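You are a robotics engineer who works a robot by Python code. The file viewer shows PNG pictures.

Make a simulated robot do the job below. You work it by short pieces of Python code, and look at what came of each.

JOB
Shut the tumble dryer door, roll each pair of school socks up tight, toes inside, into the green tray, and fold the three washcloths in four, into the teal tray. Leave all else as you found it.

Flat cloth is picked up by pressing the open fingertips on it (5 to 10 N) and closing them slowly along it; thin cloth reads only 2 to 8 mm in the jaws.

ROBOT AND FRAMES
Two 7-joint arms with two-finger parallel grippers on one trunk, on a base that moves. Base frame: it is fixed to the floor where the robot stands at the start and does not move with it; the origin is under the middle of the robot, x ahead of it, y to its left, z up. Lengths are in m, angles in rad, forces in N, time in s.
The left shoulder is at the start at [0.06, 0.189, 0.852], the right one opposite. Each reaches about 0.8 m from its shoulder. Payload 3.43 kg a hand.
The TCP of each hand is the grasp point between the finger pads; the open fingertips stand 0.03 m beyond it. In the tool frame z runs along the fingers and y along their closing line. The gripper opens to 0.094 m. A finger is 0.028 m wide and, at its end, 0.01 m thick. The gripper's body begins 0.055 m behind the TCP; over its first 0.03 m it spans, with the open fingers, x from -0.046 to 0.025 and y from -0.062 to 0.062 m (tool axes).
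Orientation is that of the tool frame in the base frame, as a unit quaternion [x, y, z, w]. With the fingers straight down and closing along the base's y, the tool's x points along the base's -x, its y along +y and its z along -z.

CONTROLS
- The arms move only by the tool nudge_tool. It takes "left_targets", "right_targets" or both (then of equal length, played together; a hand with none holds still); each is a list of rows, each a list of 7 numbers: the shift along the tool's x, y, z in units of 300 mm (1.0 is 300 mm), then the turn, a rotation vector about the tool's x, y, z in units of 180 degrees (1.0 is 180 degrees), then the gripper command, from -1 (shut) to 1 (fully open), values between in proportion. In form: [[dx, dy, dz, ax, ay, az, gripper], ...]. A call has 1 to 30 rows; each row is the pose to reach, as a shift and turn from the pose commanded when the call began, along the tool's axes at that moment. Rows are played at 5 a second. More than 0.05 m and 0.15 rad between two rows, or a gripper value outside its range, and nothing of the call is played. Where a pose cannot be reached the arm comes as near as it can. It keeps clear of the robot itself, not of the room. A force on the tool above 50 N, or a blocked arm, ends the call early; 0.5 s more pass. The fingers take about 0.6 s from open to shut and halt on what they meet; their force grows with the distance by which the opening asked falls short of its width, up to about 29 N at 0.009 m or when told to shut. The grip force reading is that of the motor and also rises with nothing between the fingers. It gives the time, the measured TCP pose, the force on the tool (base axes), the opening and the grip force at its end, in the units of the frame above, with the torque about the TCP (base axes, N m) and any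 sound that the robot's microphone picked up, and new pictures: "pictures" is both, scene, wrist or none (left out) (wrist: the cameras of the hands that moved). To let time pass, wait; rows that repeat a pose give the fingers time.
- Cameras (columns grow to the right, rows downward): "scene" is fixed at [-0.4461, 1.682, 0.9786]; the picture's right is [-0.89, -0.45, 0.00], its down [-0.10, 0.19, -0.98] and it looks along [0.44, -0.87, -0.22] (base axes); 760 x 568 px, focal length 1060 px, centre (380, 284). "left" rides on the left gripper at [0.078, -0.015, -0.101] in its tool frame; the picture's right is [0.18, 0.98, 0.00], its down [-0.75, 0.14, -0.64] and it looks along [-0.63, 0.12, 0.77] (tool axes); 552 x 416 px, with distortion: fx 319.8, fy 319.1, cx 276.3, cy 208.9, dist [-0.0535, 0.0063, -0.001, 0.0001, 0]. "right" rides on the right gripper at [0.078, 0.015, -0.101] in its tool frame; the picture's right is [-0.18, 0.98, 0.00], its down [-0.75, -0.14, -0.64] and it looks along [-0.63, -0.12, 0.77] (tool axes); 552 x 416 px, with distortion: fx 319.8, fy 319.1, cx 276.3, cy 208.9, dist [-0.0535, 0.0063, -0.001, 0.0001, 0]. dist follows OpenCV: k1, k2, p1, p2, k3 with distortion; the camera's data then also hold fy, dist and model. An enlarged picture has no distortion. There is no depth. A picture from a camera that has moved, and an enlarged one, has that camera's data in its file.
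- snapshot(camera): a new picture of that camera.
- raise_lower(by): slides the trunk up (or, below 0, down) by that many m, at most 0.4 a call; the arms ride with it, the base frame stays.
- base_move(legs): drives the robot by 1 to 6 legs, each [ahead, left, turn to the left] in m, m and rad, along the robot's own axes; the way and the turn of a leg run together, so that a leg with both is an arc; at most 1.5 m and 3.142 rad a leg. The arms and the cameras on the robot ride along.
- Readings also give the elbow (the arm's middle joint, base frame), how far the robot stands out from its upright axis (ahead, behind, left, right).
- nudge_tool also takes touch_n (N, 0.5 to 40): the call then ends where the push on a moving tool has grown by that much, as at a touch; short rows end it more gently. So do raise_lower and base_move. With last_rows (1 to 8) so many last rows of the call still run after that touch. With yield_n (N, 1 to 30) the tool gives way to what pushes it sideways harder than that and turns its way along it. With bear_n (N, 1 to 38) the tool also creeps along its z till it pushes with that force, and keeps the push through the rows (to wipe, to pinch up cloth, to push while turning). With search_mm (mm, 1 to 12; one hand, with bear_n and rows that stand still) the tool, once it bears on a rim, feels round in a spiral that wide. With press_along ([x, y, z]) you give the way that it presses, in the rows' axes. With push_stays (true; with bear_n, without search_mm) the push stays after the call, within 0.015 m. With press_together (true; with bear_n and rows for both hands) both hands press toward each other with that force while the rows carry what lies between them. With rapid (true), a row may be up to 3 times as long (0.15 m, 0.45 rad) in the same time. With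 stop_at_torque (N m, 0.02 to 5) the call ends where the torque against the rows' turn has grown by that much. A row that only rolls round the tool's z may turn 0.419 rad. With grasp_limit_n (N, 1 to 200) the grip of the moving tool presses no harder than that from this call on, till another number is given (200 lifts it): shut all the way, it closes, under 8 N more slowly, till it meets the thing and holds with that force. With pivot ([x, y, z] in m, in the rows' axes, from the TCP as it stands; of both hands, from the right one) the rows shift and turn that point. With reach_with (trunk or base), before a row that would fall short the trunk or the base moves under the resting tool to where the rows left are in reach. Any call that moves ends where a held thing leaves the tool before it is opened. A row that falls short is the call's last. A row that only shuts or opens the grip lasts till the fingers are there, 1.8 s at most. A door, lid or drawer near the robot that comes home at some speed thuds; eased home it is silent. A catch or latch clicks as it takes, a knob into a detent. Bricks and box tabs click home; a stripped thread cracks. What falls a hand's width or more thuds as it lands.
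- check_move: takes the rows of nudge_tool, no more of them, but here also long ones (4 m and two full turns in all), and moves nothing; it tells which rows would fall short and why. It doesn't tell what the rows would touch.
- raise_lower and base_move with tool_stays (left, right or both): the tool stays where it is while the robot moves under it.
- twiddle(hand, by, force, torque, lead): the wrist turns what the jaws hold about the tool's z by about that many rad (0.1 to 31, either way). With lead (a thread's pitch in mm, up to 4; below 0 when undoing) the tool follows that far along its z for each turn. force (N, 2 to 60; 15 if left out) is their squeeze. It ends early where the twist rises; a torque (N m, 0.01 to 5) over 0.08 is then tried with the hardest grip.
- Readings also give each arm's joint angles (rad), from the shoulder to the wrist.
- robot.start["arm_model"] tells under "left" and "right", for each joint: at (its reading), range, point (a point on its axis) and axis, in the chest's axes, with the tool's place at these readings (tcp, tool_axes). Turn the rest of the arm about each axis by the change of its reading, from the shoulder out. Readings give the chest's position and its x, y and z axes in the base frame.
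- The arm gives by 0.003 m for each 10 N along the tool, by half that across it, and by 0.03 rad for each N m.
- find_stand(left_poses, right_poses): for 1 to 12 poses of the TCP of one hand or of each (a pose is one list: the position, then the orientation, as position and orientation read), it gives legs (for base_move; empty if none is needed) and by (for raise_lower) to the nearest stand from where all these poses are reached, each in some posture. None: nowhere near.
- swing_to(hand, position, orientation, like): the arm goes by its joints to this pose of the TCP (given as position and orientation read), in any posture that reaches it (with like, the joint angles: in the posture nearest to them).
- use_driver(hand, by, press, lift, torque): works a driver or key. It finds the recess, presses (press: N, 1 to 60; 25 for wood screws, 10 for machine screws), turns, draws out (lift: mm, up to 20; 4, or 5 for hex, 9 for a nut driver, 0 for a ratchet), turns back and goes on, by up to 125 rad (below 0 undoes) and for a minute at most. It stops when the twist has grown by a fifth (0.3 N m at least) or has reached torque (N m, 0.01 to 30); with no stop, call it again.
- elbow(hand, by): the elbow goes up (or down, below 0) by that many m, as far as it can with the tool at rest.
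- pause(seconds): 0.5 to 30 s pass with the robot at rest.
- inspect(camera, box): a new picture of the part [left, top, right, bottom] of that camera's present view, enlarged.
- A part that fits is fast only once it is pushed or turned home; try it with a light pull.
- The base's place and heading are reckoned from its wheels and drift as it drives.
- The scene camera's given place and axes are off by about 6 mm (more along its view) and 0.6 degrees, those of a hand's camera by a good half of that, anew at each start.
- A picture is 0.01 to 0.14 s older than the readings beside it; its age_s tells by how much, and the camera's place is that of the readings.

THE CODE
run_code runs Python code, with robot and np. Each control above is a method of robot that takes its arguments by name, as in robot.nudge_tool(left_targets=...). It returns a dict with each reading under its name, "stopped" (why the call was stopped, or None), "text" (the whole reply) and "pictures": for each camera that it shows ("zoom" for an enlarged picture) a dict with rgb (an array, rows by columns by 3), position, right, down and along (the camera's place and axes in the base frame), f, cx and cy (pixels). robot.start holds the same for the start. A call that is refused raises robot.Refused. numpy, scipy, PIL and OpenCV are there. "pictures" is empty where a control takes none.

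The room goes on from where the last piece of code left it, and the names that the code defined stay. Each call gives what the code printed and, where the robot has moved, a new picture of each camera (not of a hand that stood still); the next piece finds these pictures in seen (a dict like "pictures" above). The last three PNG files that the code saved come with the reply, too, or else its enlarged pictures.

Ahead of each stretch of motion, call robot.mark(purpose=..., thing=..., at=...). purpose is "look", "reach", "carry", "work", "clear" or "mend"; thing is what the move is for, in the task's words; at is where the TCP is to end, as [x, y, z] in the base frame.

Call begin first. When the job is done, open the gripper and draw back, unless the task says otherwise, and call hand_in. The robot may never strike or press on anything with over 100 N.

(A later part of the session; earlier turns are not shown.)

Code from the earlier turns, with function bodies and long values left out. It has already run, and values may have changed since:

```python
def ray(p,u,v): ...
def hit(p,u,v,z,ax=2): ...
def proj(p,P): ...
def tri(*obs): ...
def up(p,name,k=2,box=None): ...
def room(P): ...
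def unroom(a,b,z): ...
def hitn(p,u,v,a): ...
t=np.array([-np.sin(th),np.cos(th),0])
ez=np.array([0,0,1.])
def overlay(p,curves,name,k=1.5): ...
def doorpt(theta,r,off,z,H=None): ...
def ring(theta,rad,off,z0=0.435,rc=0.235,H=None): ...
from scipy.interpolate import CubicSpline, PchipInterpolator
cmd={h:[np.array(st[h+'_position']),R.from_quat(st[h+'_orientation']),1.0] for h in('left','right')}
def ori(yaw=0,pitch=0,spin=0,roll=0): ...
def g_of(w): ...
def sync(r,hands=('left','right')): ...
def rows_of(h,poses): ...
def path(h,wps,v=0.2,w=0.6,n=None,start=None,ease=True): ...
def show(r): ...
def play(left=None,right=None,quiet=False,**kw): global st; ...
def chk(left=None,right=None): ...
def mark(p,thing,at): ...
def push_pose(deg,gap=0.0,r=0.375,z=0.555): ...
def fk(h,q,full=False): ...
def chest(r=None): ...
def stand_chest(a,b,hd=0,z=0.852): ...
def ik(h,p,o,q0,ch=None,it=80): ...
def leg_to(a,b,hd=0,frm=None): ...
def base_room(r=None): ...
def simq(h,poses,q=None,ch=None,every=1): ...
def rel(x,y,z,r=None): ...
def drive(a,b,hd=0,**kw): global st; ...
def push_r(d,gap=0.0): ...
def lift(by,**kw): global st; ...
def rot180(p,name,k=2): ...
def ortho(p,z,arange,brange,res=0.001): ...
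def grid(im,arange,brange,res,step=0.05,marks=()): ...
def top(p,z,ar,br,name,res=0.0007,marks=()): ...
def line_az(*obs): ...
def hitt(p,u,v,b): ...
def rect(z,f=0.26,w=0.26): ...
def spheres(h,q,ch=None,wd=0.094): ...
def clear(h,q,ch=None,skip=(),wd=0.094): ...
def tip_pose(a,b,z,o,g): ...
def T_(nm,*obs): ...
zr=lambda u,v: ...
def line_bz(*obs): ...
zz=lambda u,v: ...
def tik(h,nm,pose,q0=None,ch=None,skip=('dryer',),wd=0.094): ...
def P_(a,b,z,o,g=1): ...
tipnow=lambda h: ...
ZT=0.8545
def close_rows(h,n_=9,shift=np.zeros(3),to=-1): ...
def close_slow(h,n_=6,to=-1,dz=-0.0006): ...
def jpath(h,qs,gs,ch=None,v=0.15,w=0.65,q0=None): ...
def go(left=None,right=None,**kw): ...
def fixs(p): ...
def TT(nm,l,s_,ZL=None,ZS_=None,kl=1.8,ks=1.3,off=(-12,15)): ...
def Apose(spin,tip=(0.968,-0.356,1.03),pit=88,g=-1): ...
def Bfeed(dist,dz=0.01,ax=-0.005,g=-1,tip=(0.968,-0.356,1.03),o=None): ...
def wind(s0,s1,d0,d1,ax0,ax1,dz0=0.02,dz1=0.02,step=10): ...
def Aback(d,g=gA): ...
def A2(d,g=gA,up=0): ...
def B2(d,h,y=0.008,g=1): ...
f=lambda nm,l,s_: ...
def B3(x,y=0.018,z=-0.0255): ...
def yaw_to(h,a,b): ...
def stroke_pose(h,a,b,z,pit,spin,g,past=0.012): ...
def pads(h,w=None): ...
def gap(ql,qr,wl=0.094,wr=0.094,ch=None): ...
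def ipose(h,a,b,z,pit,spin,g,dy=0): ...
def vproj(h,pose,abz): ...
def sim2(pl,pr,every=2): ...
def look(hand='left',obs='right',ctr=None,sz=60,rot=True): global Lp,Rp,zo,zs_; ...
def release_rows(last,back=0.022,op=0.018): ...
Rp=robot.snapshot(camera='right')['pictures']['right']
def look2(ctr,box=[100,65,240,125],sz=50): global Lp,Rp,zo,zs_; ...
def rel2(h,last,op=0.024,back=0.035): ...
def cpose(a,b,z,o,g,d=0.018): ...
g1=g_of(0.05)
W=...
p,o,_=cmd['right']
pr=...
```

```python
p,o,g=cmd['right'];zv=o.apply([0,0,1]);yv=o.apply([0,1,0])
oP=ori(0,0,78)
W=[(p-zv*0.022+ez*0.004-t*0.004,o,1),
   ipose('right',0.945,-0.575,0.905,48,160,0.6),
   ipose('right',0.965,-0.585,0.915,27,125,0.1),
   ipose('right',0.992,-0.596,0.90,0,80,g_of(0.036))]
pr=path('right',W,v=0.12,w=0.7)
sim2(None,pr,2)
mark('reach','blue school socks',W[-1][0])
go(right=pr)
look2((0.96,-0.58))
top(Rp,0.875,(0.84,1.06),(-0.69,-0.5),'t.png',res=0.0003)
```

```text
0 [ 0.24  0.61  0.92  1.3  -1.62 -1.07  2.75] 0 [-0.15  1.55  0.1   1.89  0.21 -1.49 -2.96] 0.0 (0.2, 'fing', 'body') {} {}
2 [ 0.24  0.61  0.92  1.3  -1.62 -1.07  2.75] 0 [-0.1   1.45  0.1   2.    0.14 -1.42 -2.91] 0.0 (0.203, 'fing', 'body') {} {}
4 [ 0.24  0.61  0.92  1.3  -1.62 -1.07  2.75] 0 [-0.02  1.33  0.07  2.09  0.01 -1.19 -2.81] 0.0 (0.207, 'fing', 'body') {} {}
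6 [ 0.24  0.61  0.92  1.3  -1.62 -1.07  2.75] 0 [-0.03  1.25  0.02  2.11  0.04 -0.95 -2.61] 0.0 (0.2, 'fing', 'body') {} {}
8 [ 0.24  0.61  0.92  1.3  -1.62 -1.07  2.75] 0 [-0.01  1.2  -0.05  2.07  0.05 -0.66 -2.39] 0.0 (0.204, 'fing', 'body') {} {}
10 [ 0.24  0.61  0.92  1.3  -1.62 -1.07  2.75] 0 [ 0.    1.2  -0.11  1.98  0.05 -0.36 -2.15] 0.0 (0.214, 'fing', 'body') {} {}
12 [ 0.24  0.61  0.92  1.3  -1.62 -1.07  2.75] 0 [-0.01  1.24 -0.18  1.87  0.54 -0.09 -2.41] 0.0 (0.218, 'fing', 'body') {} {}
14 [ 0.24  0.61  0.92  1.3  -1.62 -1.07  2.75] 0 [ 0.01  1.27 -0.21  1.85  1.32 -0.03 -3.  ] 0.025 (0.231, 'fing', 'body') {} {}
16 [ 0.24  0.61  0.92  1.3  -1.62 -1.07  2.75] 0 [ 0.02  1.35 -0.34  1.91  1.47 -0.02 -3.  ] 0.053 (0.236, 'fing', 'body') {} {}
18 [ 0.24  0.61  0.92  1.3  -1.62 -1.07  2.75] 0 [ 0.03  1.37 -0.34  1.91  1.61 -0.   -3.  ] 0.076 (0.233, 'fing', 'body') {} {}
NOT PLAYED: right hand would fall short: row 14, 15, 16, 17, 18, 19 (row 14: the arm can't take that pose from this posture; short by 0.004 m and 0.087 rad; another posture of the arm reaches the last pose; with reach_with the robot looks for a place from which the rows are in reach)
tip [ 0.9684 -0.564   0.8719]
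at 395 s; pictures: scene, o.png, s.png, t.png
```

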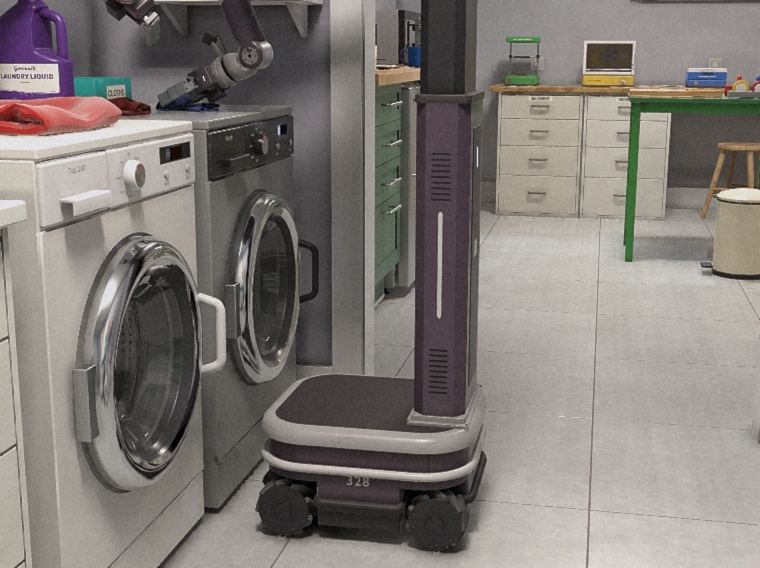

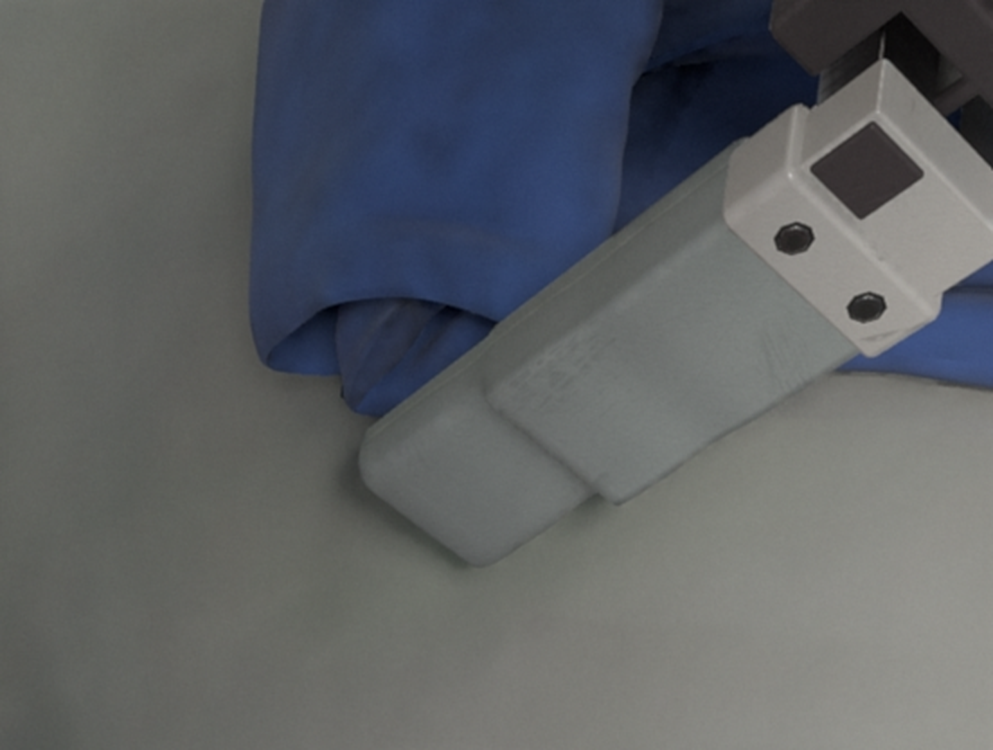

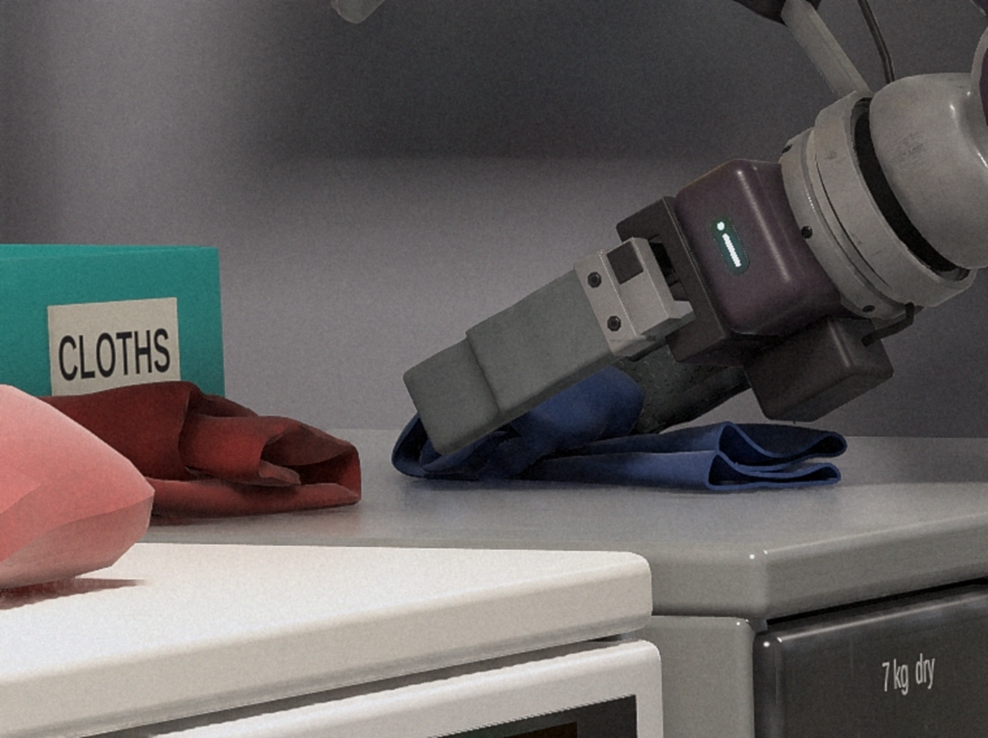

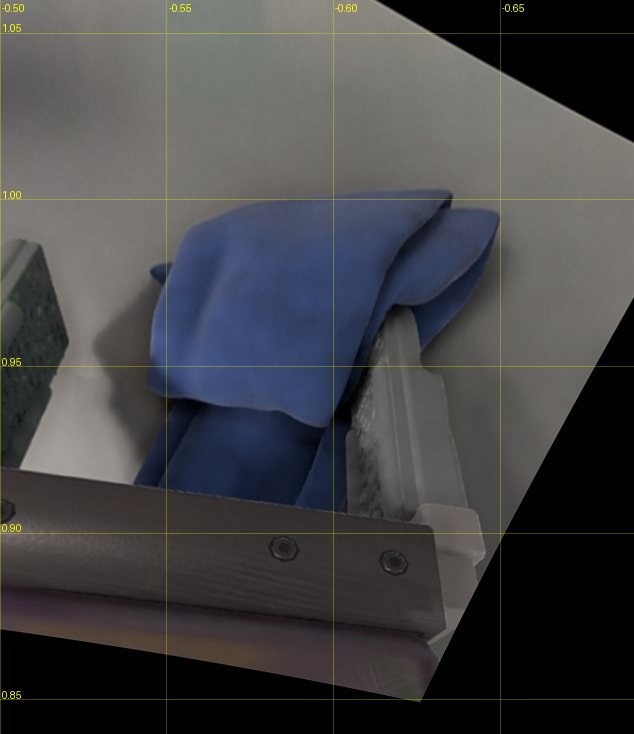

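```python
p,o,g=cmd['right'];zv=o.apply([0,0,1])
q1=tik('right','back',(p-zv*0.024+ez*0.005-t*0.004,o,1))
q2=tik('right','mid',ipose('right',0.955,-0.58,0.912,36,140,0.6),q0=[0,1.25,0.0,2.0,0,-0.6,-2.3])
PH=ipose('right',0.996,-0.596,0.90,0,84,g_of(0.036))
q3=tik('right','hover',PH,q0=[0,1.25,0.05,1.4,0,0.4,-1.4])
pr=jpath('right',[q1,q2,q3],[1,0.5,g_of(0.036)],v=0.12,w=0.7)
for x in pr[::2]: print(room(x[0]+x[1].apply([0,0,0.03])),round(x[2],2))
sim2(None,pr,2)
```

```text
back [-0.15  1.53  0.11  1.93  0.21 -1.52 -2.95] 0.0 {}
mid [-0.    1.2   0.02  2.06 -0.   -0.76 -2.44] 0.0001 {}
hover [ 0.03  1.3  -0.    1.29  0.    0.55 -1.47] 0.0001 {}
[ 0.9512 -0.5656  0.8795] 1.0
[ 0.9653 -0.5655  0.9063] 0.82
[ 0.9806 -0.5691  0.9237] 0.68
[ 0.9697 -0.5768  0.922 ] 0.55
[ 0.9399 -0.5828  0.8996] 0.41
[ 0.9354 -0.5876  0.8852] 0.24
[ 0.9525 -0.5916  0.8821] 0.09
[ 0.9743 -0.5944  0.8868] -0.05
[ 0.9909 -0.5958  0.8953] -0.18
0 [ 0.24  0.61  0.92  1.3  -1.62 -1.07  2.75] 0 [-0.15  1.56  0.11  1.89  0.21 -1.52 -2.97] 0.0 (0.202, 'fing', 'body') {} {}
2 [ 0.24  0.61  0.92  1.3  -1.62 -1.07  2.75] 0 [-0.11  1.42  0.08  1.99  0.15 -1.38 -2.86] 0.0 (0.196, 'fing', 'body') {} {}
4 [ 0.24  0.61  0.92  1.3  -1.62 -1.07  2.75] 0 [-0.06  1.3   0.03  2.04  0.06 -1.13 -2.69] 0.0 (0.191, 'fing', 'body') {} {}
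6 [ 0.24  0.61  0.92  1.3  -1.62 -1.07  2.75] 0 [-0.01  1.22 -0.01  2.08  0.   -0.87 -2.52] 0.0 (0.199, 'fing', 'body') {} {}
8 [ 0.24  0.61  0.92  1.3  -1.62 -1.07  2.75] 0 [ 0.    1.22 -0.03  2.07 -0.   -0.64 -2.36] 0.0 (0.206, 'fing', 'body') {} {}
10 [ 0.24  0.61  0.92  1.3  -1.62 -1.07  2.75] 0 [ 0.01  1.24 -0.08  1.99 -0.   -0.38 -2.17] 0.0 (0.215, 'fing', 'body') {} {}
12 [ 0.24  0.61  0.92  1.3  -1.62 -1.07  2.75] 0 [ 0.02  1.28 -0.14  1.85  0.   -0.1  -1.96] 0.0 (0.229, 'fing', 'body') {} {}
14 [ 0.24  0.61  0.92  1.3  -1.62 -1.07  2.75] 0 [ 0.03  1.34 -0.2   1.69  0.    0.17 -1.76] 0.0 (0.239, 'fing', 'body') {} {}
16 [ 0.24  0.61  0.92  1.3  -1.62 -1.07  2.75] 0 [ 0.03  1.4  -0.25  1.52  0.    0.43 -1.56] 0.0 (0.244, 'fing', 'wrist') {} {}
17 [ 0.24  0.61  0.92  1.3  -1.62 -1.07  2.75] 0 [ 0.03  1.43 -0.27  1.44  0.    0.55 -1.47] 0.0 (0.24, 'fing', 'body') {} {}
at 395 s; pictures: none, as the robot has not moved
```

```python
def iway(h,keys,k=5):
    """dense waypoints, each in the arm's plane; keys: (a,b,z,pitch,spin,g,dy)"""
    K=np.array(keys,float);f=PchipInterpolator(np.arange(len(K)),K)
    return [ipose(h,*f(u)[:6],dy=f(u)[6]) for u in np.linspace(0,len(K)-1,k*(len(K)-1)+1)]
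W=[(p-zv*0.022+ez*0.004-t*0.004,o,1)]+iway('right',[(0.947,-0.573,0.902,50,162,0.7,-2),(0.965,-0.585,0.912,27,125,0.2,0),(0.996,-0.596,0.90,0,84,g_of(0.036),0)])
pr=path('right',W,v=0.12,w=0.7)
simq('right',pr,every=2)
mark('reach','blue school socks',W[-1][0])
if go(right=pr):
    look2((0.96,-0.58))
    top(Rp,0.875,(0.84,1.06),(-0.69,-0.5),'t.png',res=0.0003)
```

```text
0 [-0.15  1.55  0.1   1.89  0.21 -1.49 -2.96] 0.0
2 [-0.11  1.46  0.1   1.99  0.16 -1.43 -2.91] 0.0
4 [-0.04  1.34  0.07  2.07  0.05 -1.21 -2.8 ] 0.0
6 [-0.02  1.26  0.02  2.09  0.02 -0.97 -2.6 ] 0.0
8 [-0.    1.21 -0.04  2.06  0.01 -0.69 -2.38] 0.0
10 [ 0.01  1.2  -0.1   1.98  0.   -0.38 -2.14] 0.0001
12 [ 0.01  1.23 -0.16  1.86  0.01 -0.1  -1.93] 0.0002
14 [ 0.02  1.28 -0.2   1.73  0.    0.15 -1.75] 0.0001
16 [ 0.03  1.35 -0.24  1.58 -0.    0.36 -1.6 ] 0.0
18 [ 0.03  1.43 -0.27  1.44  0.    0.55 -1.47] 0.0
t=399.1 stopped=None
 left: room[ 0.9288 -0.289   1.0499] F[ 0.1 -0.6  0.9] w=0.0939 gf=0.0 q[ 0.24  0.61  0.92  1.3  -1.62 -1.07  2.75]
 right: room[ 0.9956 -0.5967  0.9293] F[-0.2 -0.2  0.1] w=0.0363 gf=0.0 q[ 0.03  1.4  -0.22  1.43 -0.    0.54 -1.46]
 | right joints allow a turn about the tool's z of: [4.363, -1.571]
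tip [ 0.9956 -0.5968  0.8993]
at 399 s; pictures: scene, right, o.png, s.png, t.png
```

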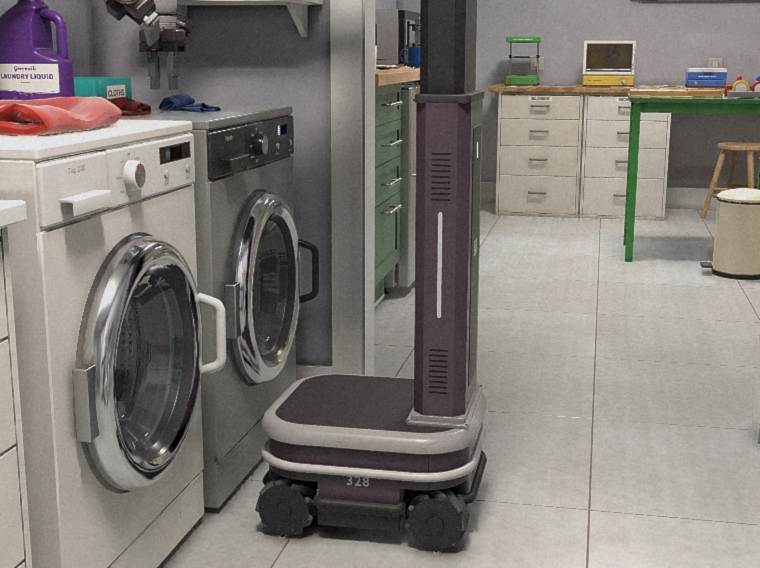

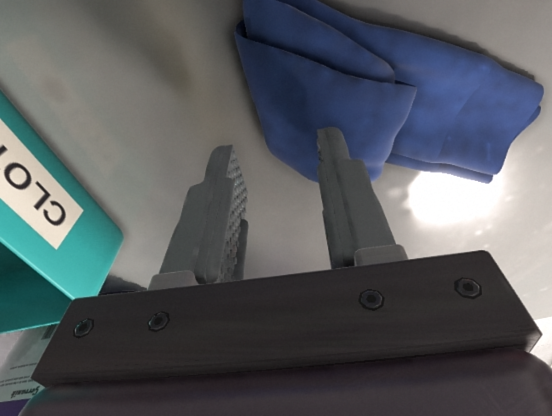

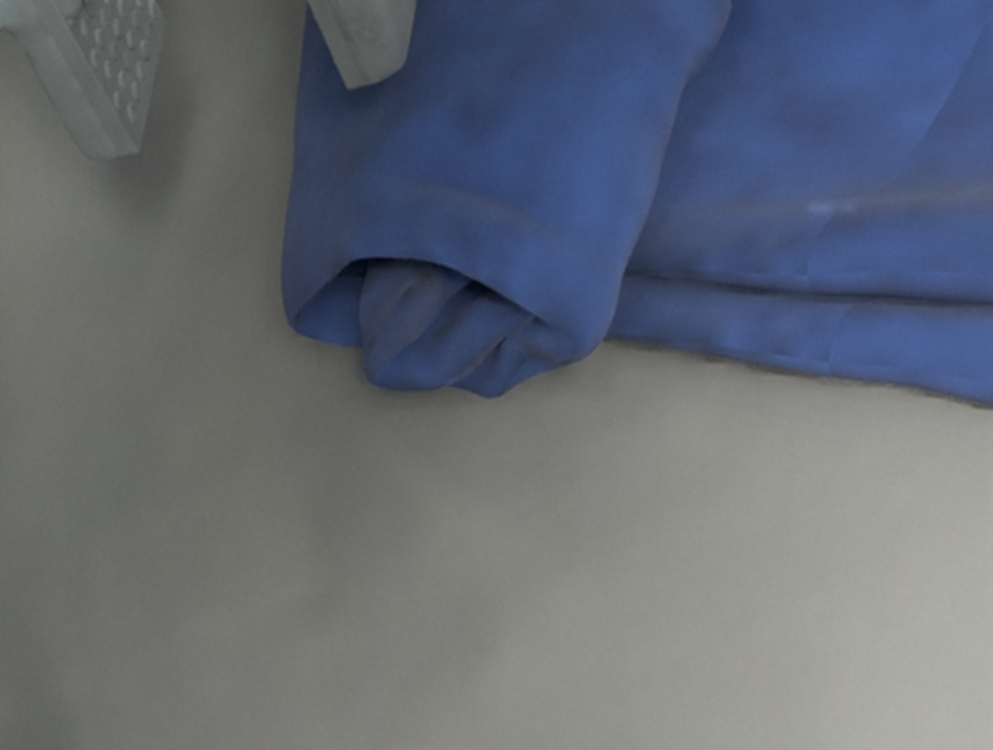

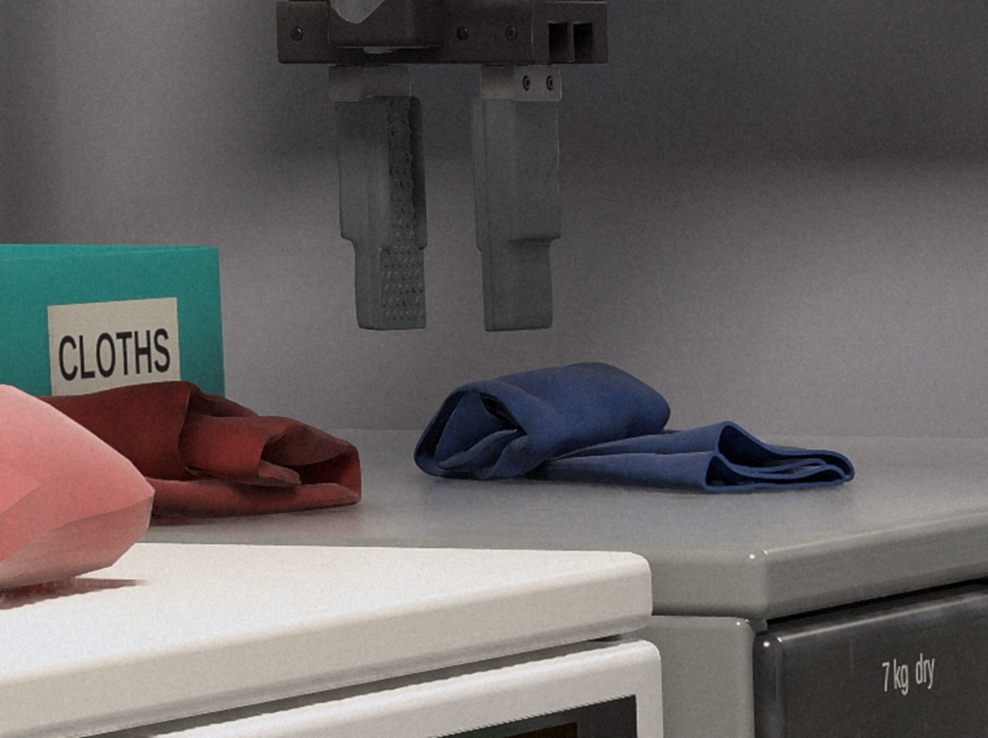

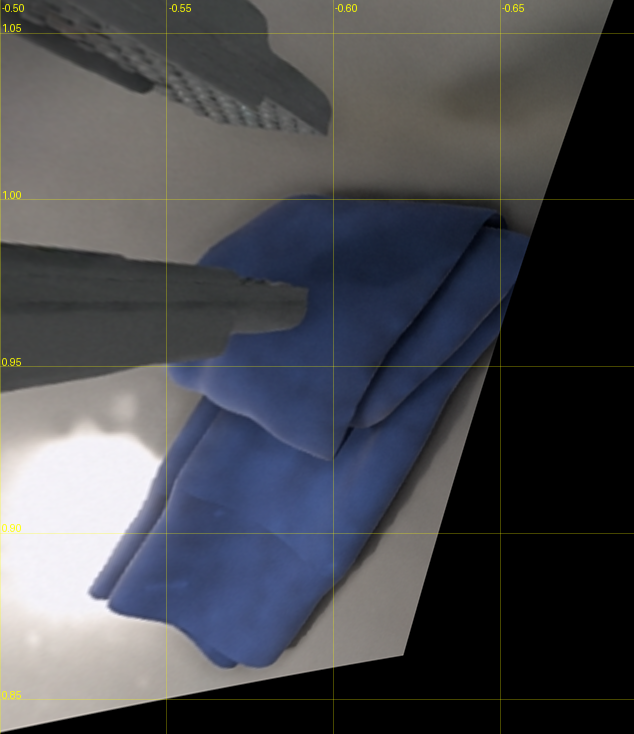

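```python
hd=np.radians(-10);u_=np.array([np.cos(hd),np.sin(hd)])
c0=np.array([0.996,-0.614]);sp=90-10-yaw_to('right',*c0)
mark('reach','blue school socks',ipose('right',*c0,ZT+0.0085,0,sp,0)[0])
pr=path('right',[ipose('right',c0[0],c0[1],ZT+0.03,0,sp,g_of(0.036)),ipose('right',*c0,ZT+0.0085,0,sp,g_of(0.036))],v=0.06)
for w_ in (0.028,0.02,0.012,0.004):
    c=c0-u_*(0.036-w_)/2;pr.append(ipose('right',*c,ZT+0.0085,0,sp,g_of(w_)))
pr+=[(pr[-1][0],pr[-1][1],-1)]*2
go(right=pr)
c1=c
look2((0.96,-0.58))
```

```text
t=406.6 stopped=None
 left: room[ 0.9286 -0.2889  1.0499] F[ 0.1 -0.6  0.9] w=0.0939 gf=0.1 q[ 0.24  0.61  0.92  1.3  -1.62 -1.07  2.75]
 right: room[ 0.9804 -0.6117  0.8936] F[ 1.2 -0.2  3.3] w=0.0069 gf=8.1 q[ 0.06  1.45 -0.18  1.41 -0.01  0.46 -1.45]
 | right joints allow a turn about the tool's z of: [4.363, -1.571]
tip [ 0.9805 -0.6118  0.8636]
at 407 s; pictures: scene, right, h.png, o.png, s.png
```

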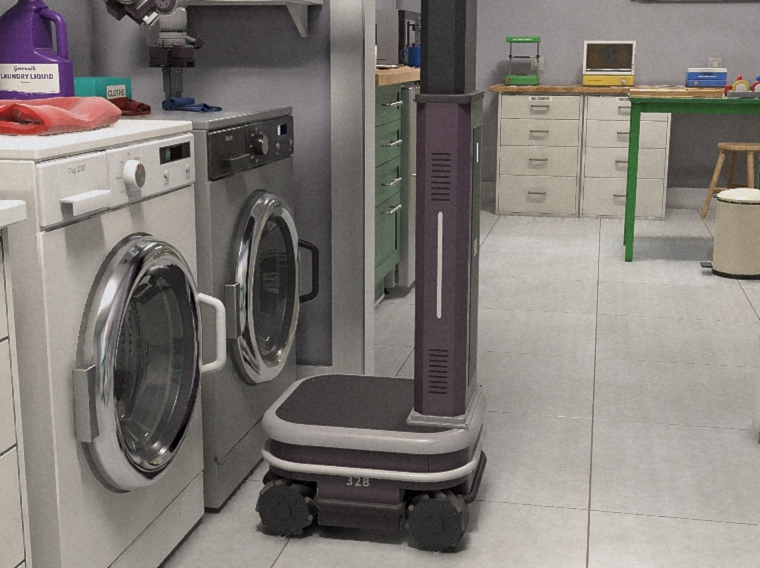

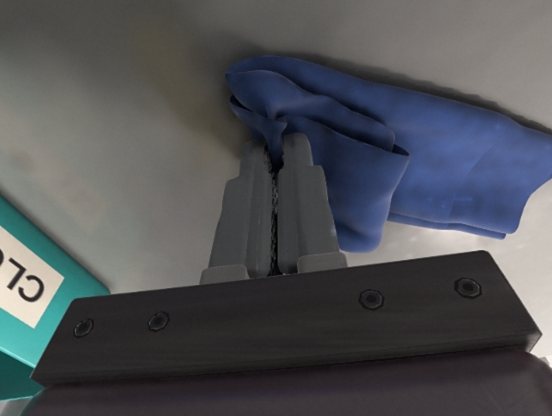

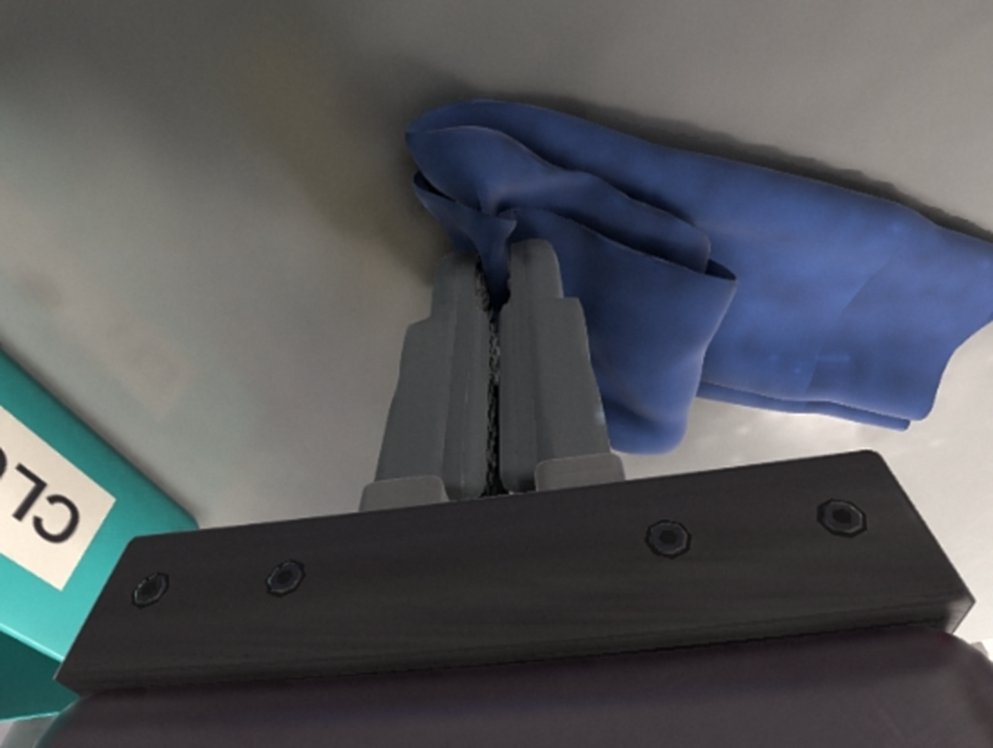

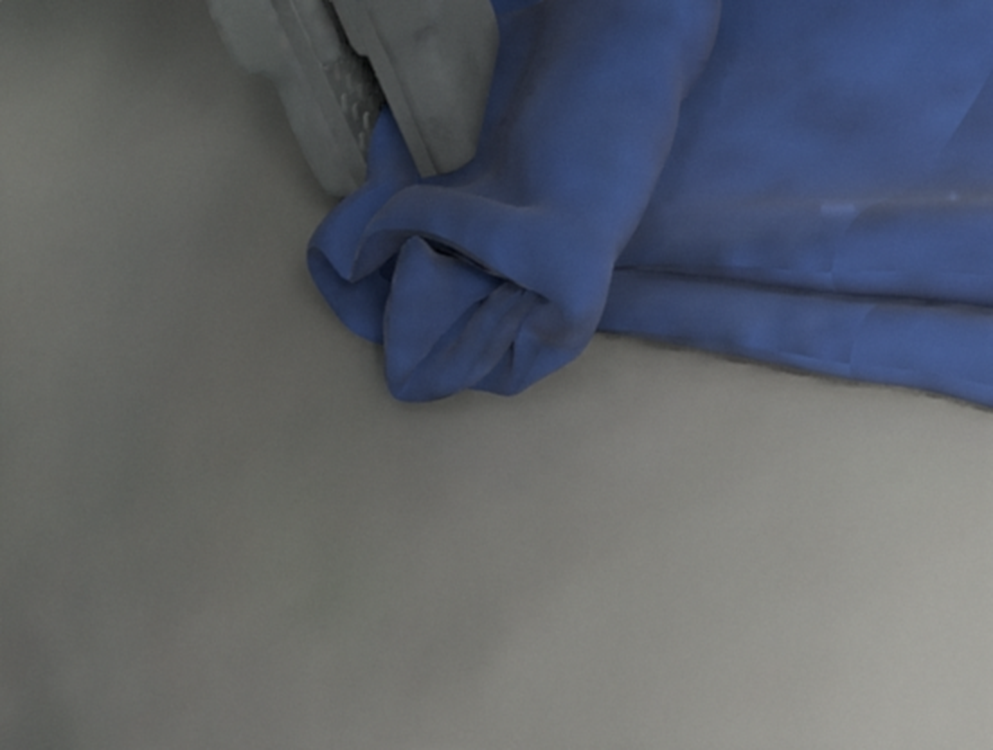

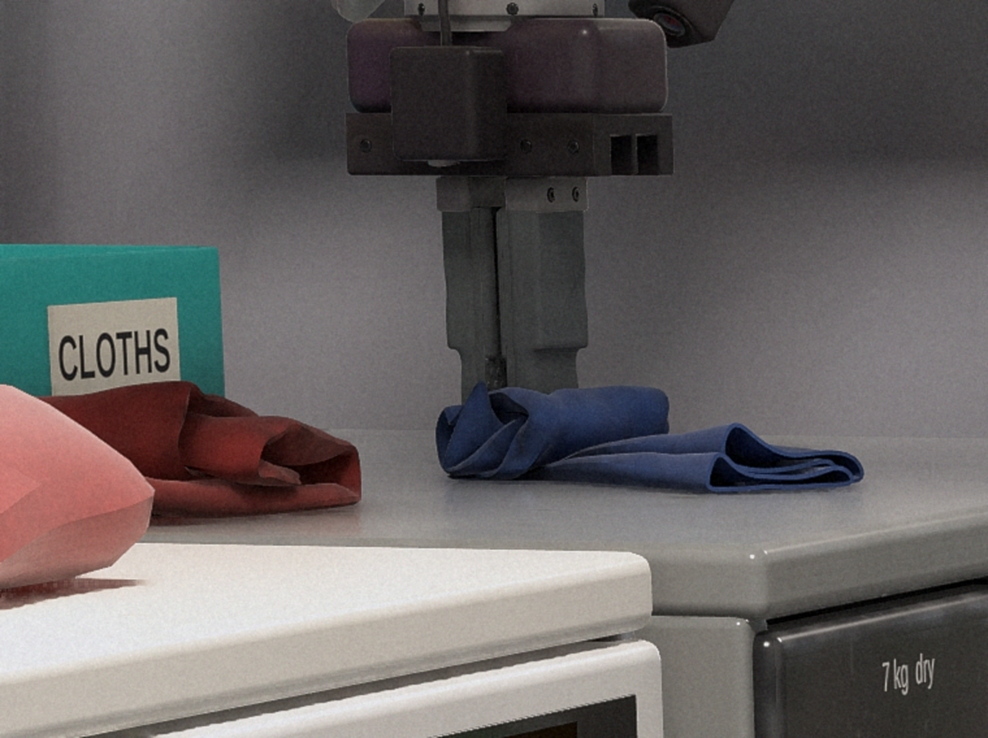

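```python
keys=[(0.980,-0.612,ZT+0.009,0,sp,-1,0),(0.972,-0.609,ZT+0.034,22,sp,-1,0),(0.948,-0.598,ZT+0.054,52,84,-1,-12),(0.915,-0.583,ZT+0.054,70,89,-1,-22)]
W=iway('right',keys)[1:]
pr=path('right',W,v=0.07,w=0.6)
simq('right',pr,every=2)
mark('work','blue school socks',W[-1][0])
if go(right=pr):
    look2((0.93,-0.57))
```

```text
0 [ 0.06  1.4  -0.16  1.51  0.    0.32 -1.46] 0.0
2 [ 0.06  1.29 -0.1   1.71  0.01 -0.   -1.46] 0.0002
4 [ 0.05  1.22 -0.02  1.9   0.02 -0.42 -1.46] 0.0001
6 [-0.01  1.23  0.08  2.01  0.14 -0.88 -1.42] 0.0
8 [-0.13  1.31  0.16  2.01  0.32 -1.26 -1.33] 0.0
10 [-0.27  1.43  0.21  1.95  0.54 -1.49 -1.26] 0.0
12 [-0.39  1.5   0.22  1.89  0.71 -1.57 -1.23] 0.0
t=409.8 stopped=None
 left: room[ 0.9287 -0.2886  1.0499] F[ 0.2 -0.5  0.8] w=0.0939 gf=0.0 q[ 0.24  0.61  0.92  1.3  -1.62 -1.07  2.75]
 right: room[ 0.8881 -0.5729  0.9185] F[-1.9 -0.7 -0.6] w=0.0063 gf=6.0 q[-0.38  1.47  0.28  1.86  0.71 -1.58 -1.23]
 | right joints allow a turn about the tool's z of: [4.189, -1.745]
tip [ 0.9143 -0.5833  0.9082]
at 410 s; pictures: scene, right, h.png, o.png, s.png
```

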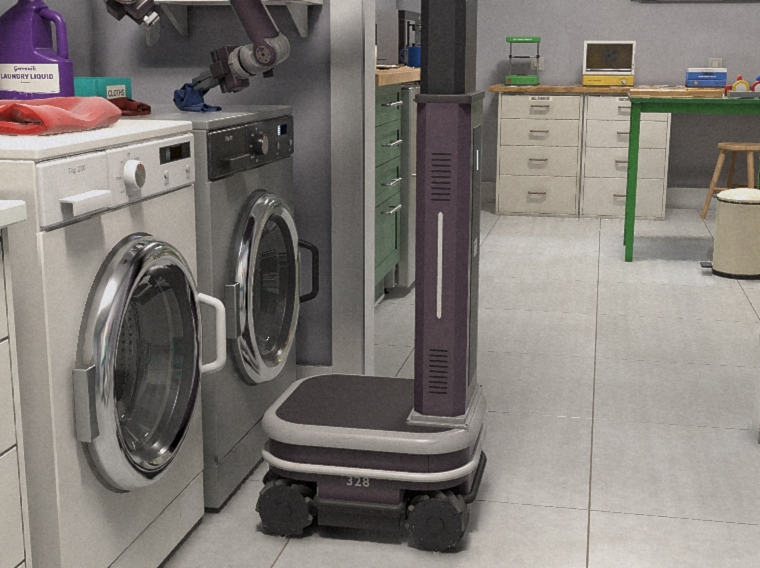

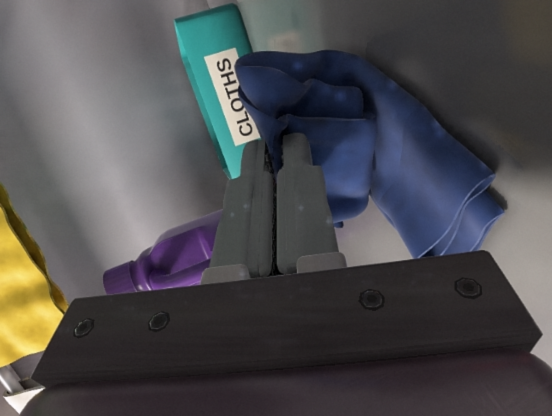

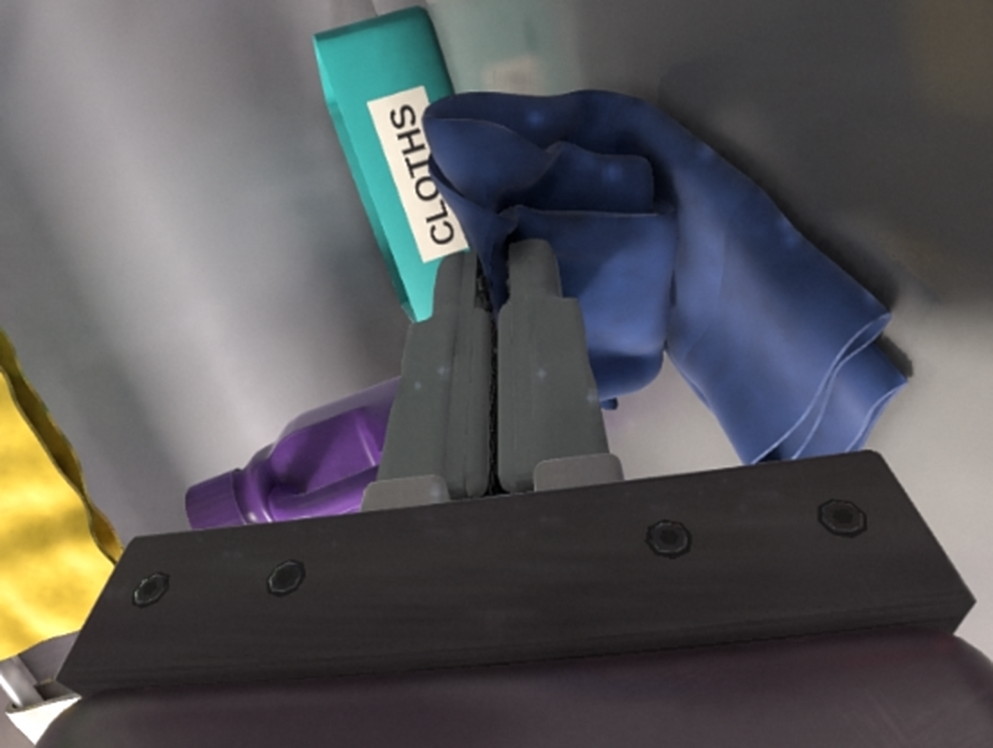

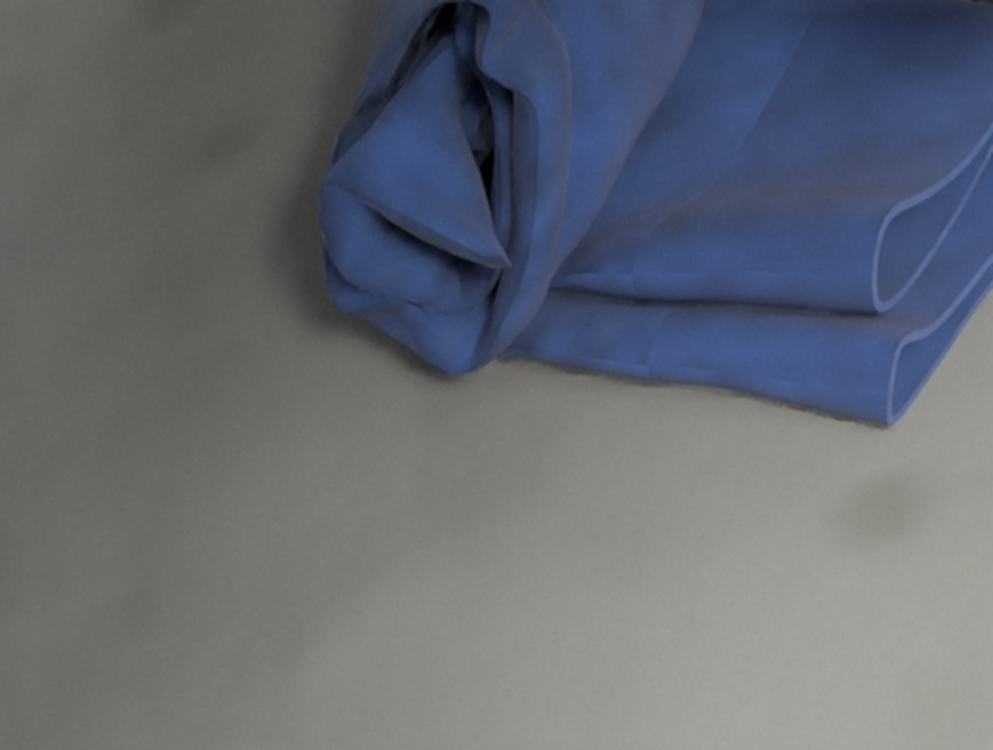

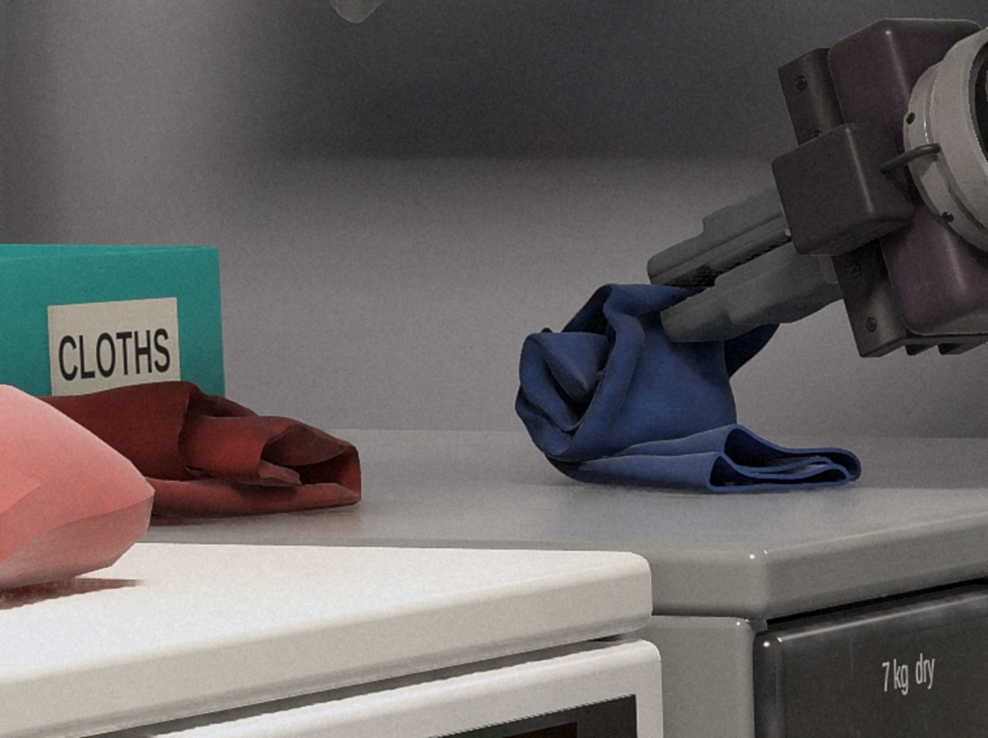

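```python
keys=[(0.915,-0.583,ZT+0.054,70,89,-1,-22),(0.888,-0.570,ZT+0.044,68,90,-1,-25),(0.868,-0.560,ZT+0.028,59,90,-1,-27)]
W=iway('right',keys)[1:]
pr=path('right',W,v=0.05,w=0.6)
simq('right',pr,every=2)
if go(right=pr):
    look2((0.90,-0.57))
```

```text
0 [-0.41  1.48  0.28  1.86  0.73 -1.57 -1.22] 0.0002
2 [-0.47  1.49  0.29  1.87  0.79 -1.55 -1.19] 0.0
4 [-0.53  1.48  0.3   1.89  0.82 -1.48 -1.16] 0.0
6 [-0.53  1.44  0.3   1.94  0.78 -1.38 -1.14] 0.0
t=412.1 stopped=None
 left: room[ 0.9285 -0.2884  1.0499] F[ 0.1 -0.6  0.8] w=0.0939 gf=0.0 q[ 0.24  0.61  0.92  1.3  -1.62 -1.07  2.75]
 right: room[ 0.8442 -0.5509  0.8977] F[-1.9 -0.1 -0.6] w=0.0063 gf=5.8 q[-0.53  1.43  0.31  1.93  0.78 -1.39 -1.15]
 | right joints allow a turn about the tool's z of: [4.189, -1.745]
tip [ 0.8679 -0.561   0.8823]
at 412 s; pictures: scene, right, h.png, o.png, s.png
```

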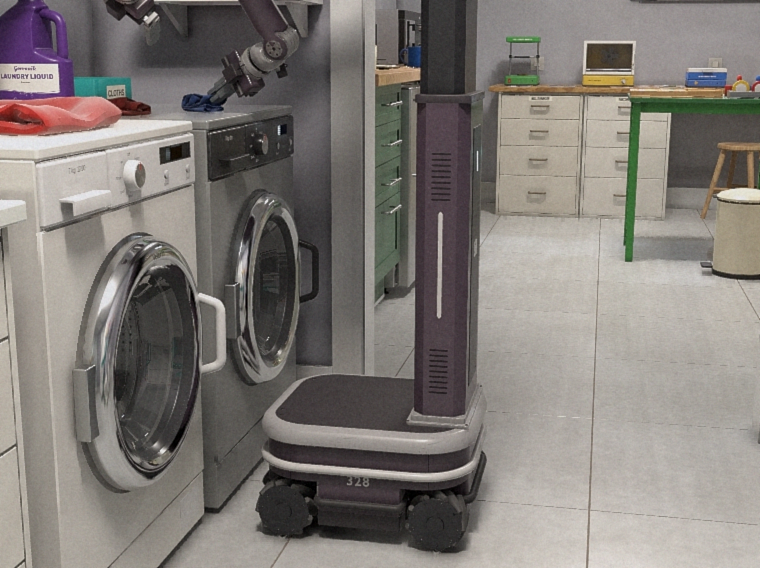

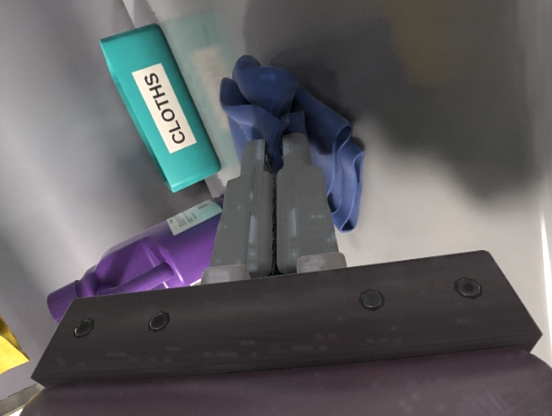

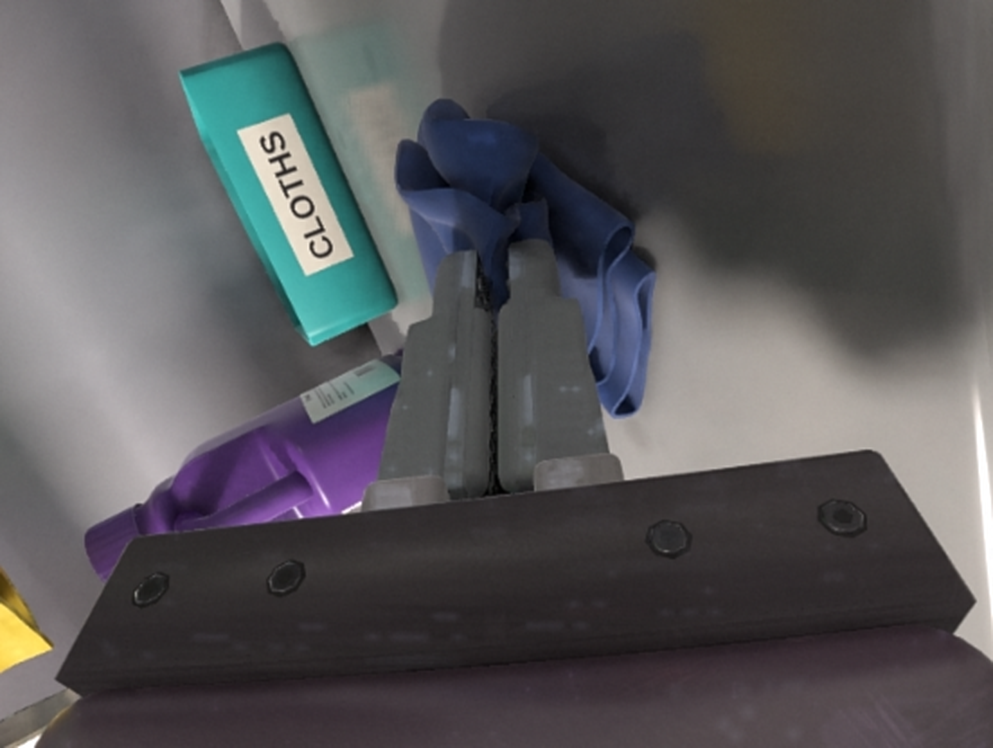

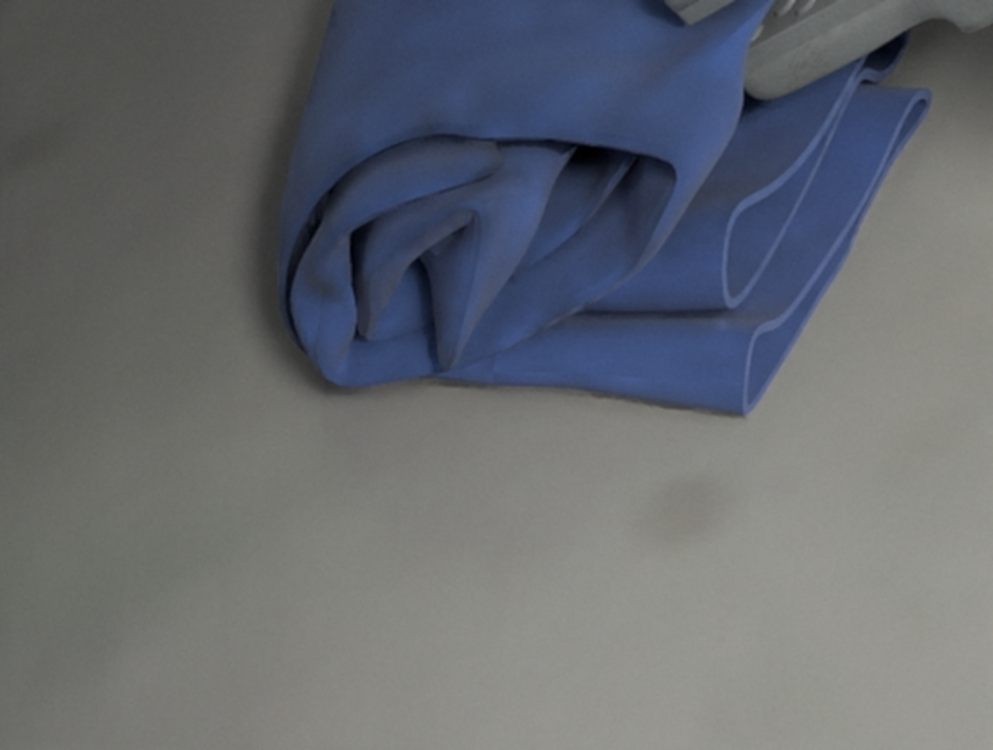

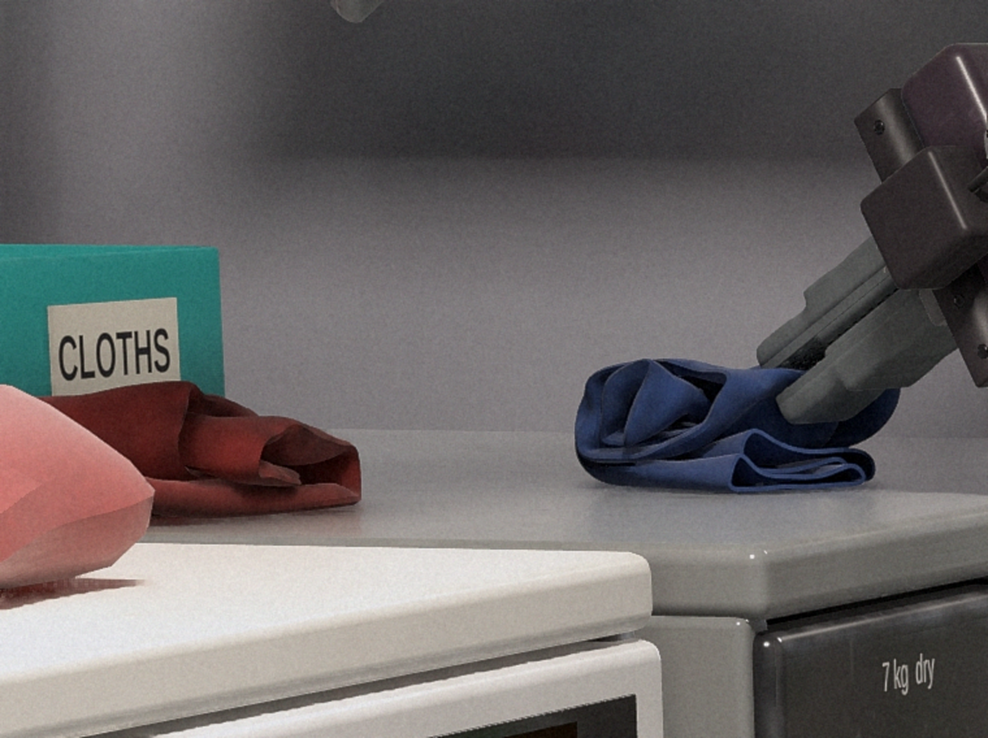

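```python
pr=rel2('right',tuple(cmd['right']))
mark('clear','blue school socks',pr[-1][0])
if go(right=pr):
    look2((0.90,-0.57))
```

```text
t=414.1 stopped=None
 left: room[ 0.9286 -0.2883  1.0499] F[ 0.2 -0.5  0.8] w=0.0939 gf=0.0 q[ 0.24  0.61  0.92  1.3  -1.62 -1.07  2.75]
 right: room[ 0.8187 -0.5395  0.9268] F[-1.7 -0.7 -0.5] w=0.0282 gf=0.0 q[-0.65  1.34  0.35  2.05  0.87 -1.37 -1.06]
 | right joints allow a turn about the tool's z of: [4.189, -1.92]
tip [ 0.8423 -0.5498  0.9113]
at 414 s; pictures: scene, right, h.png, o.png, s.png
```

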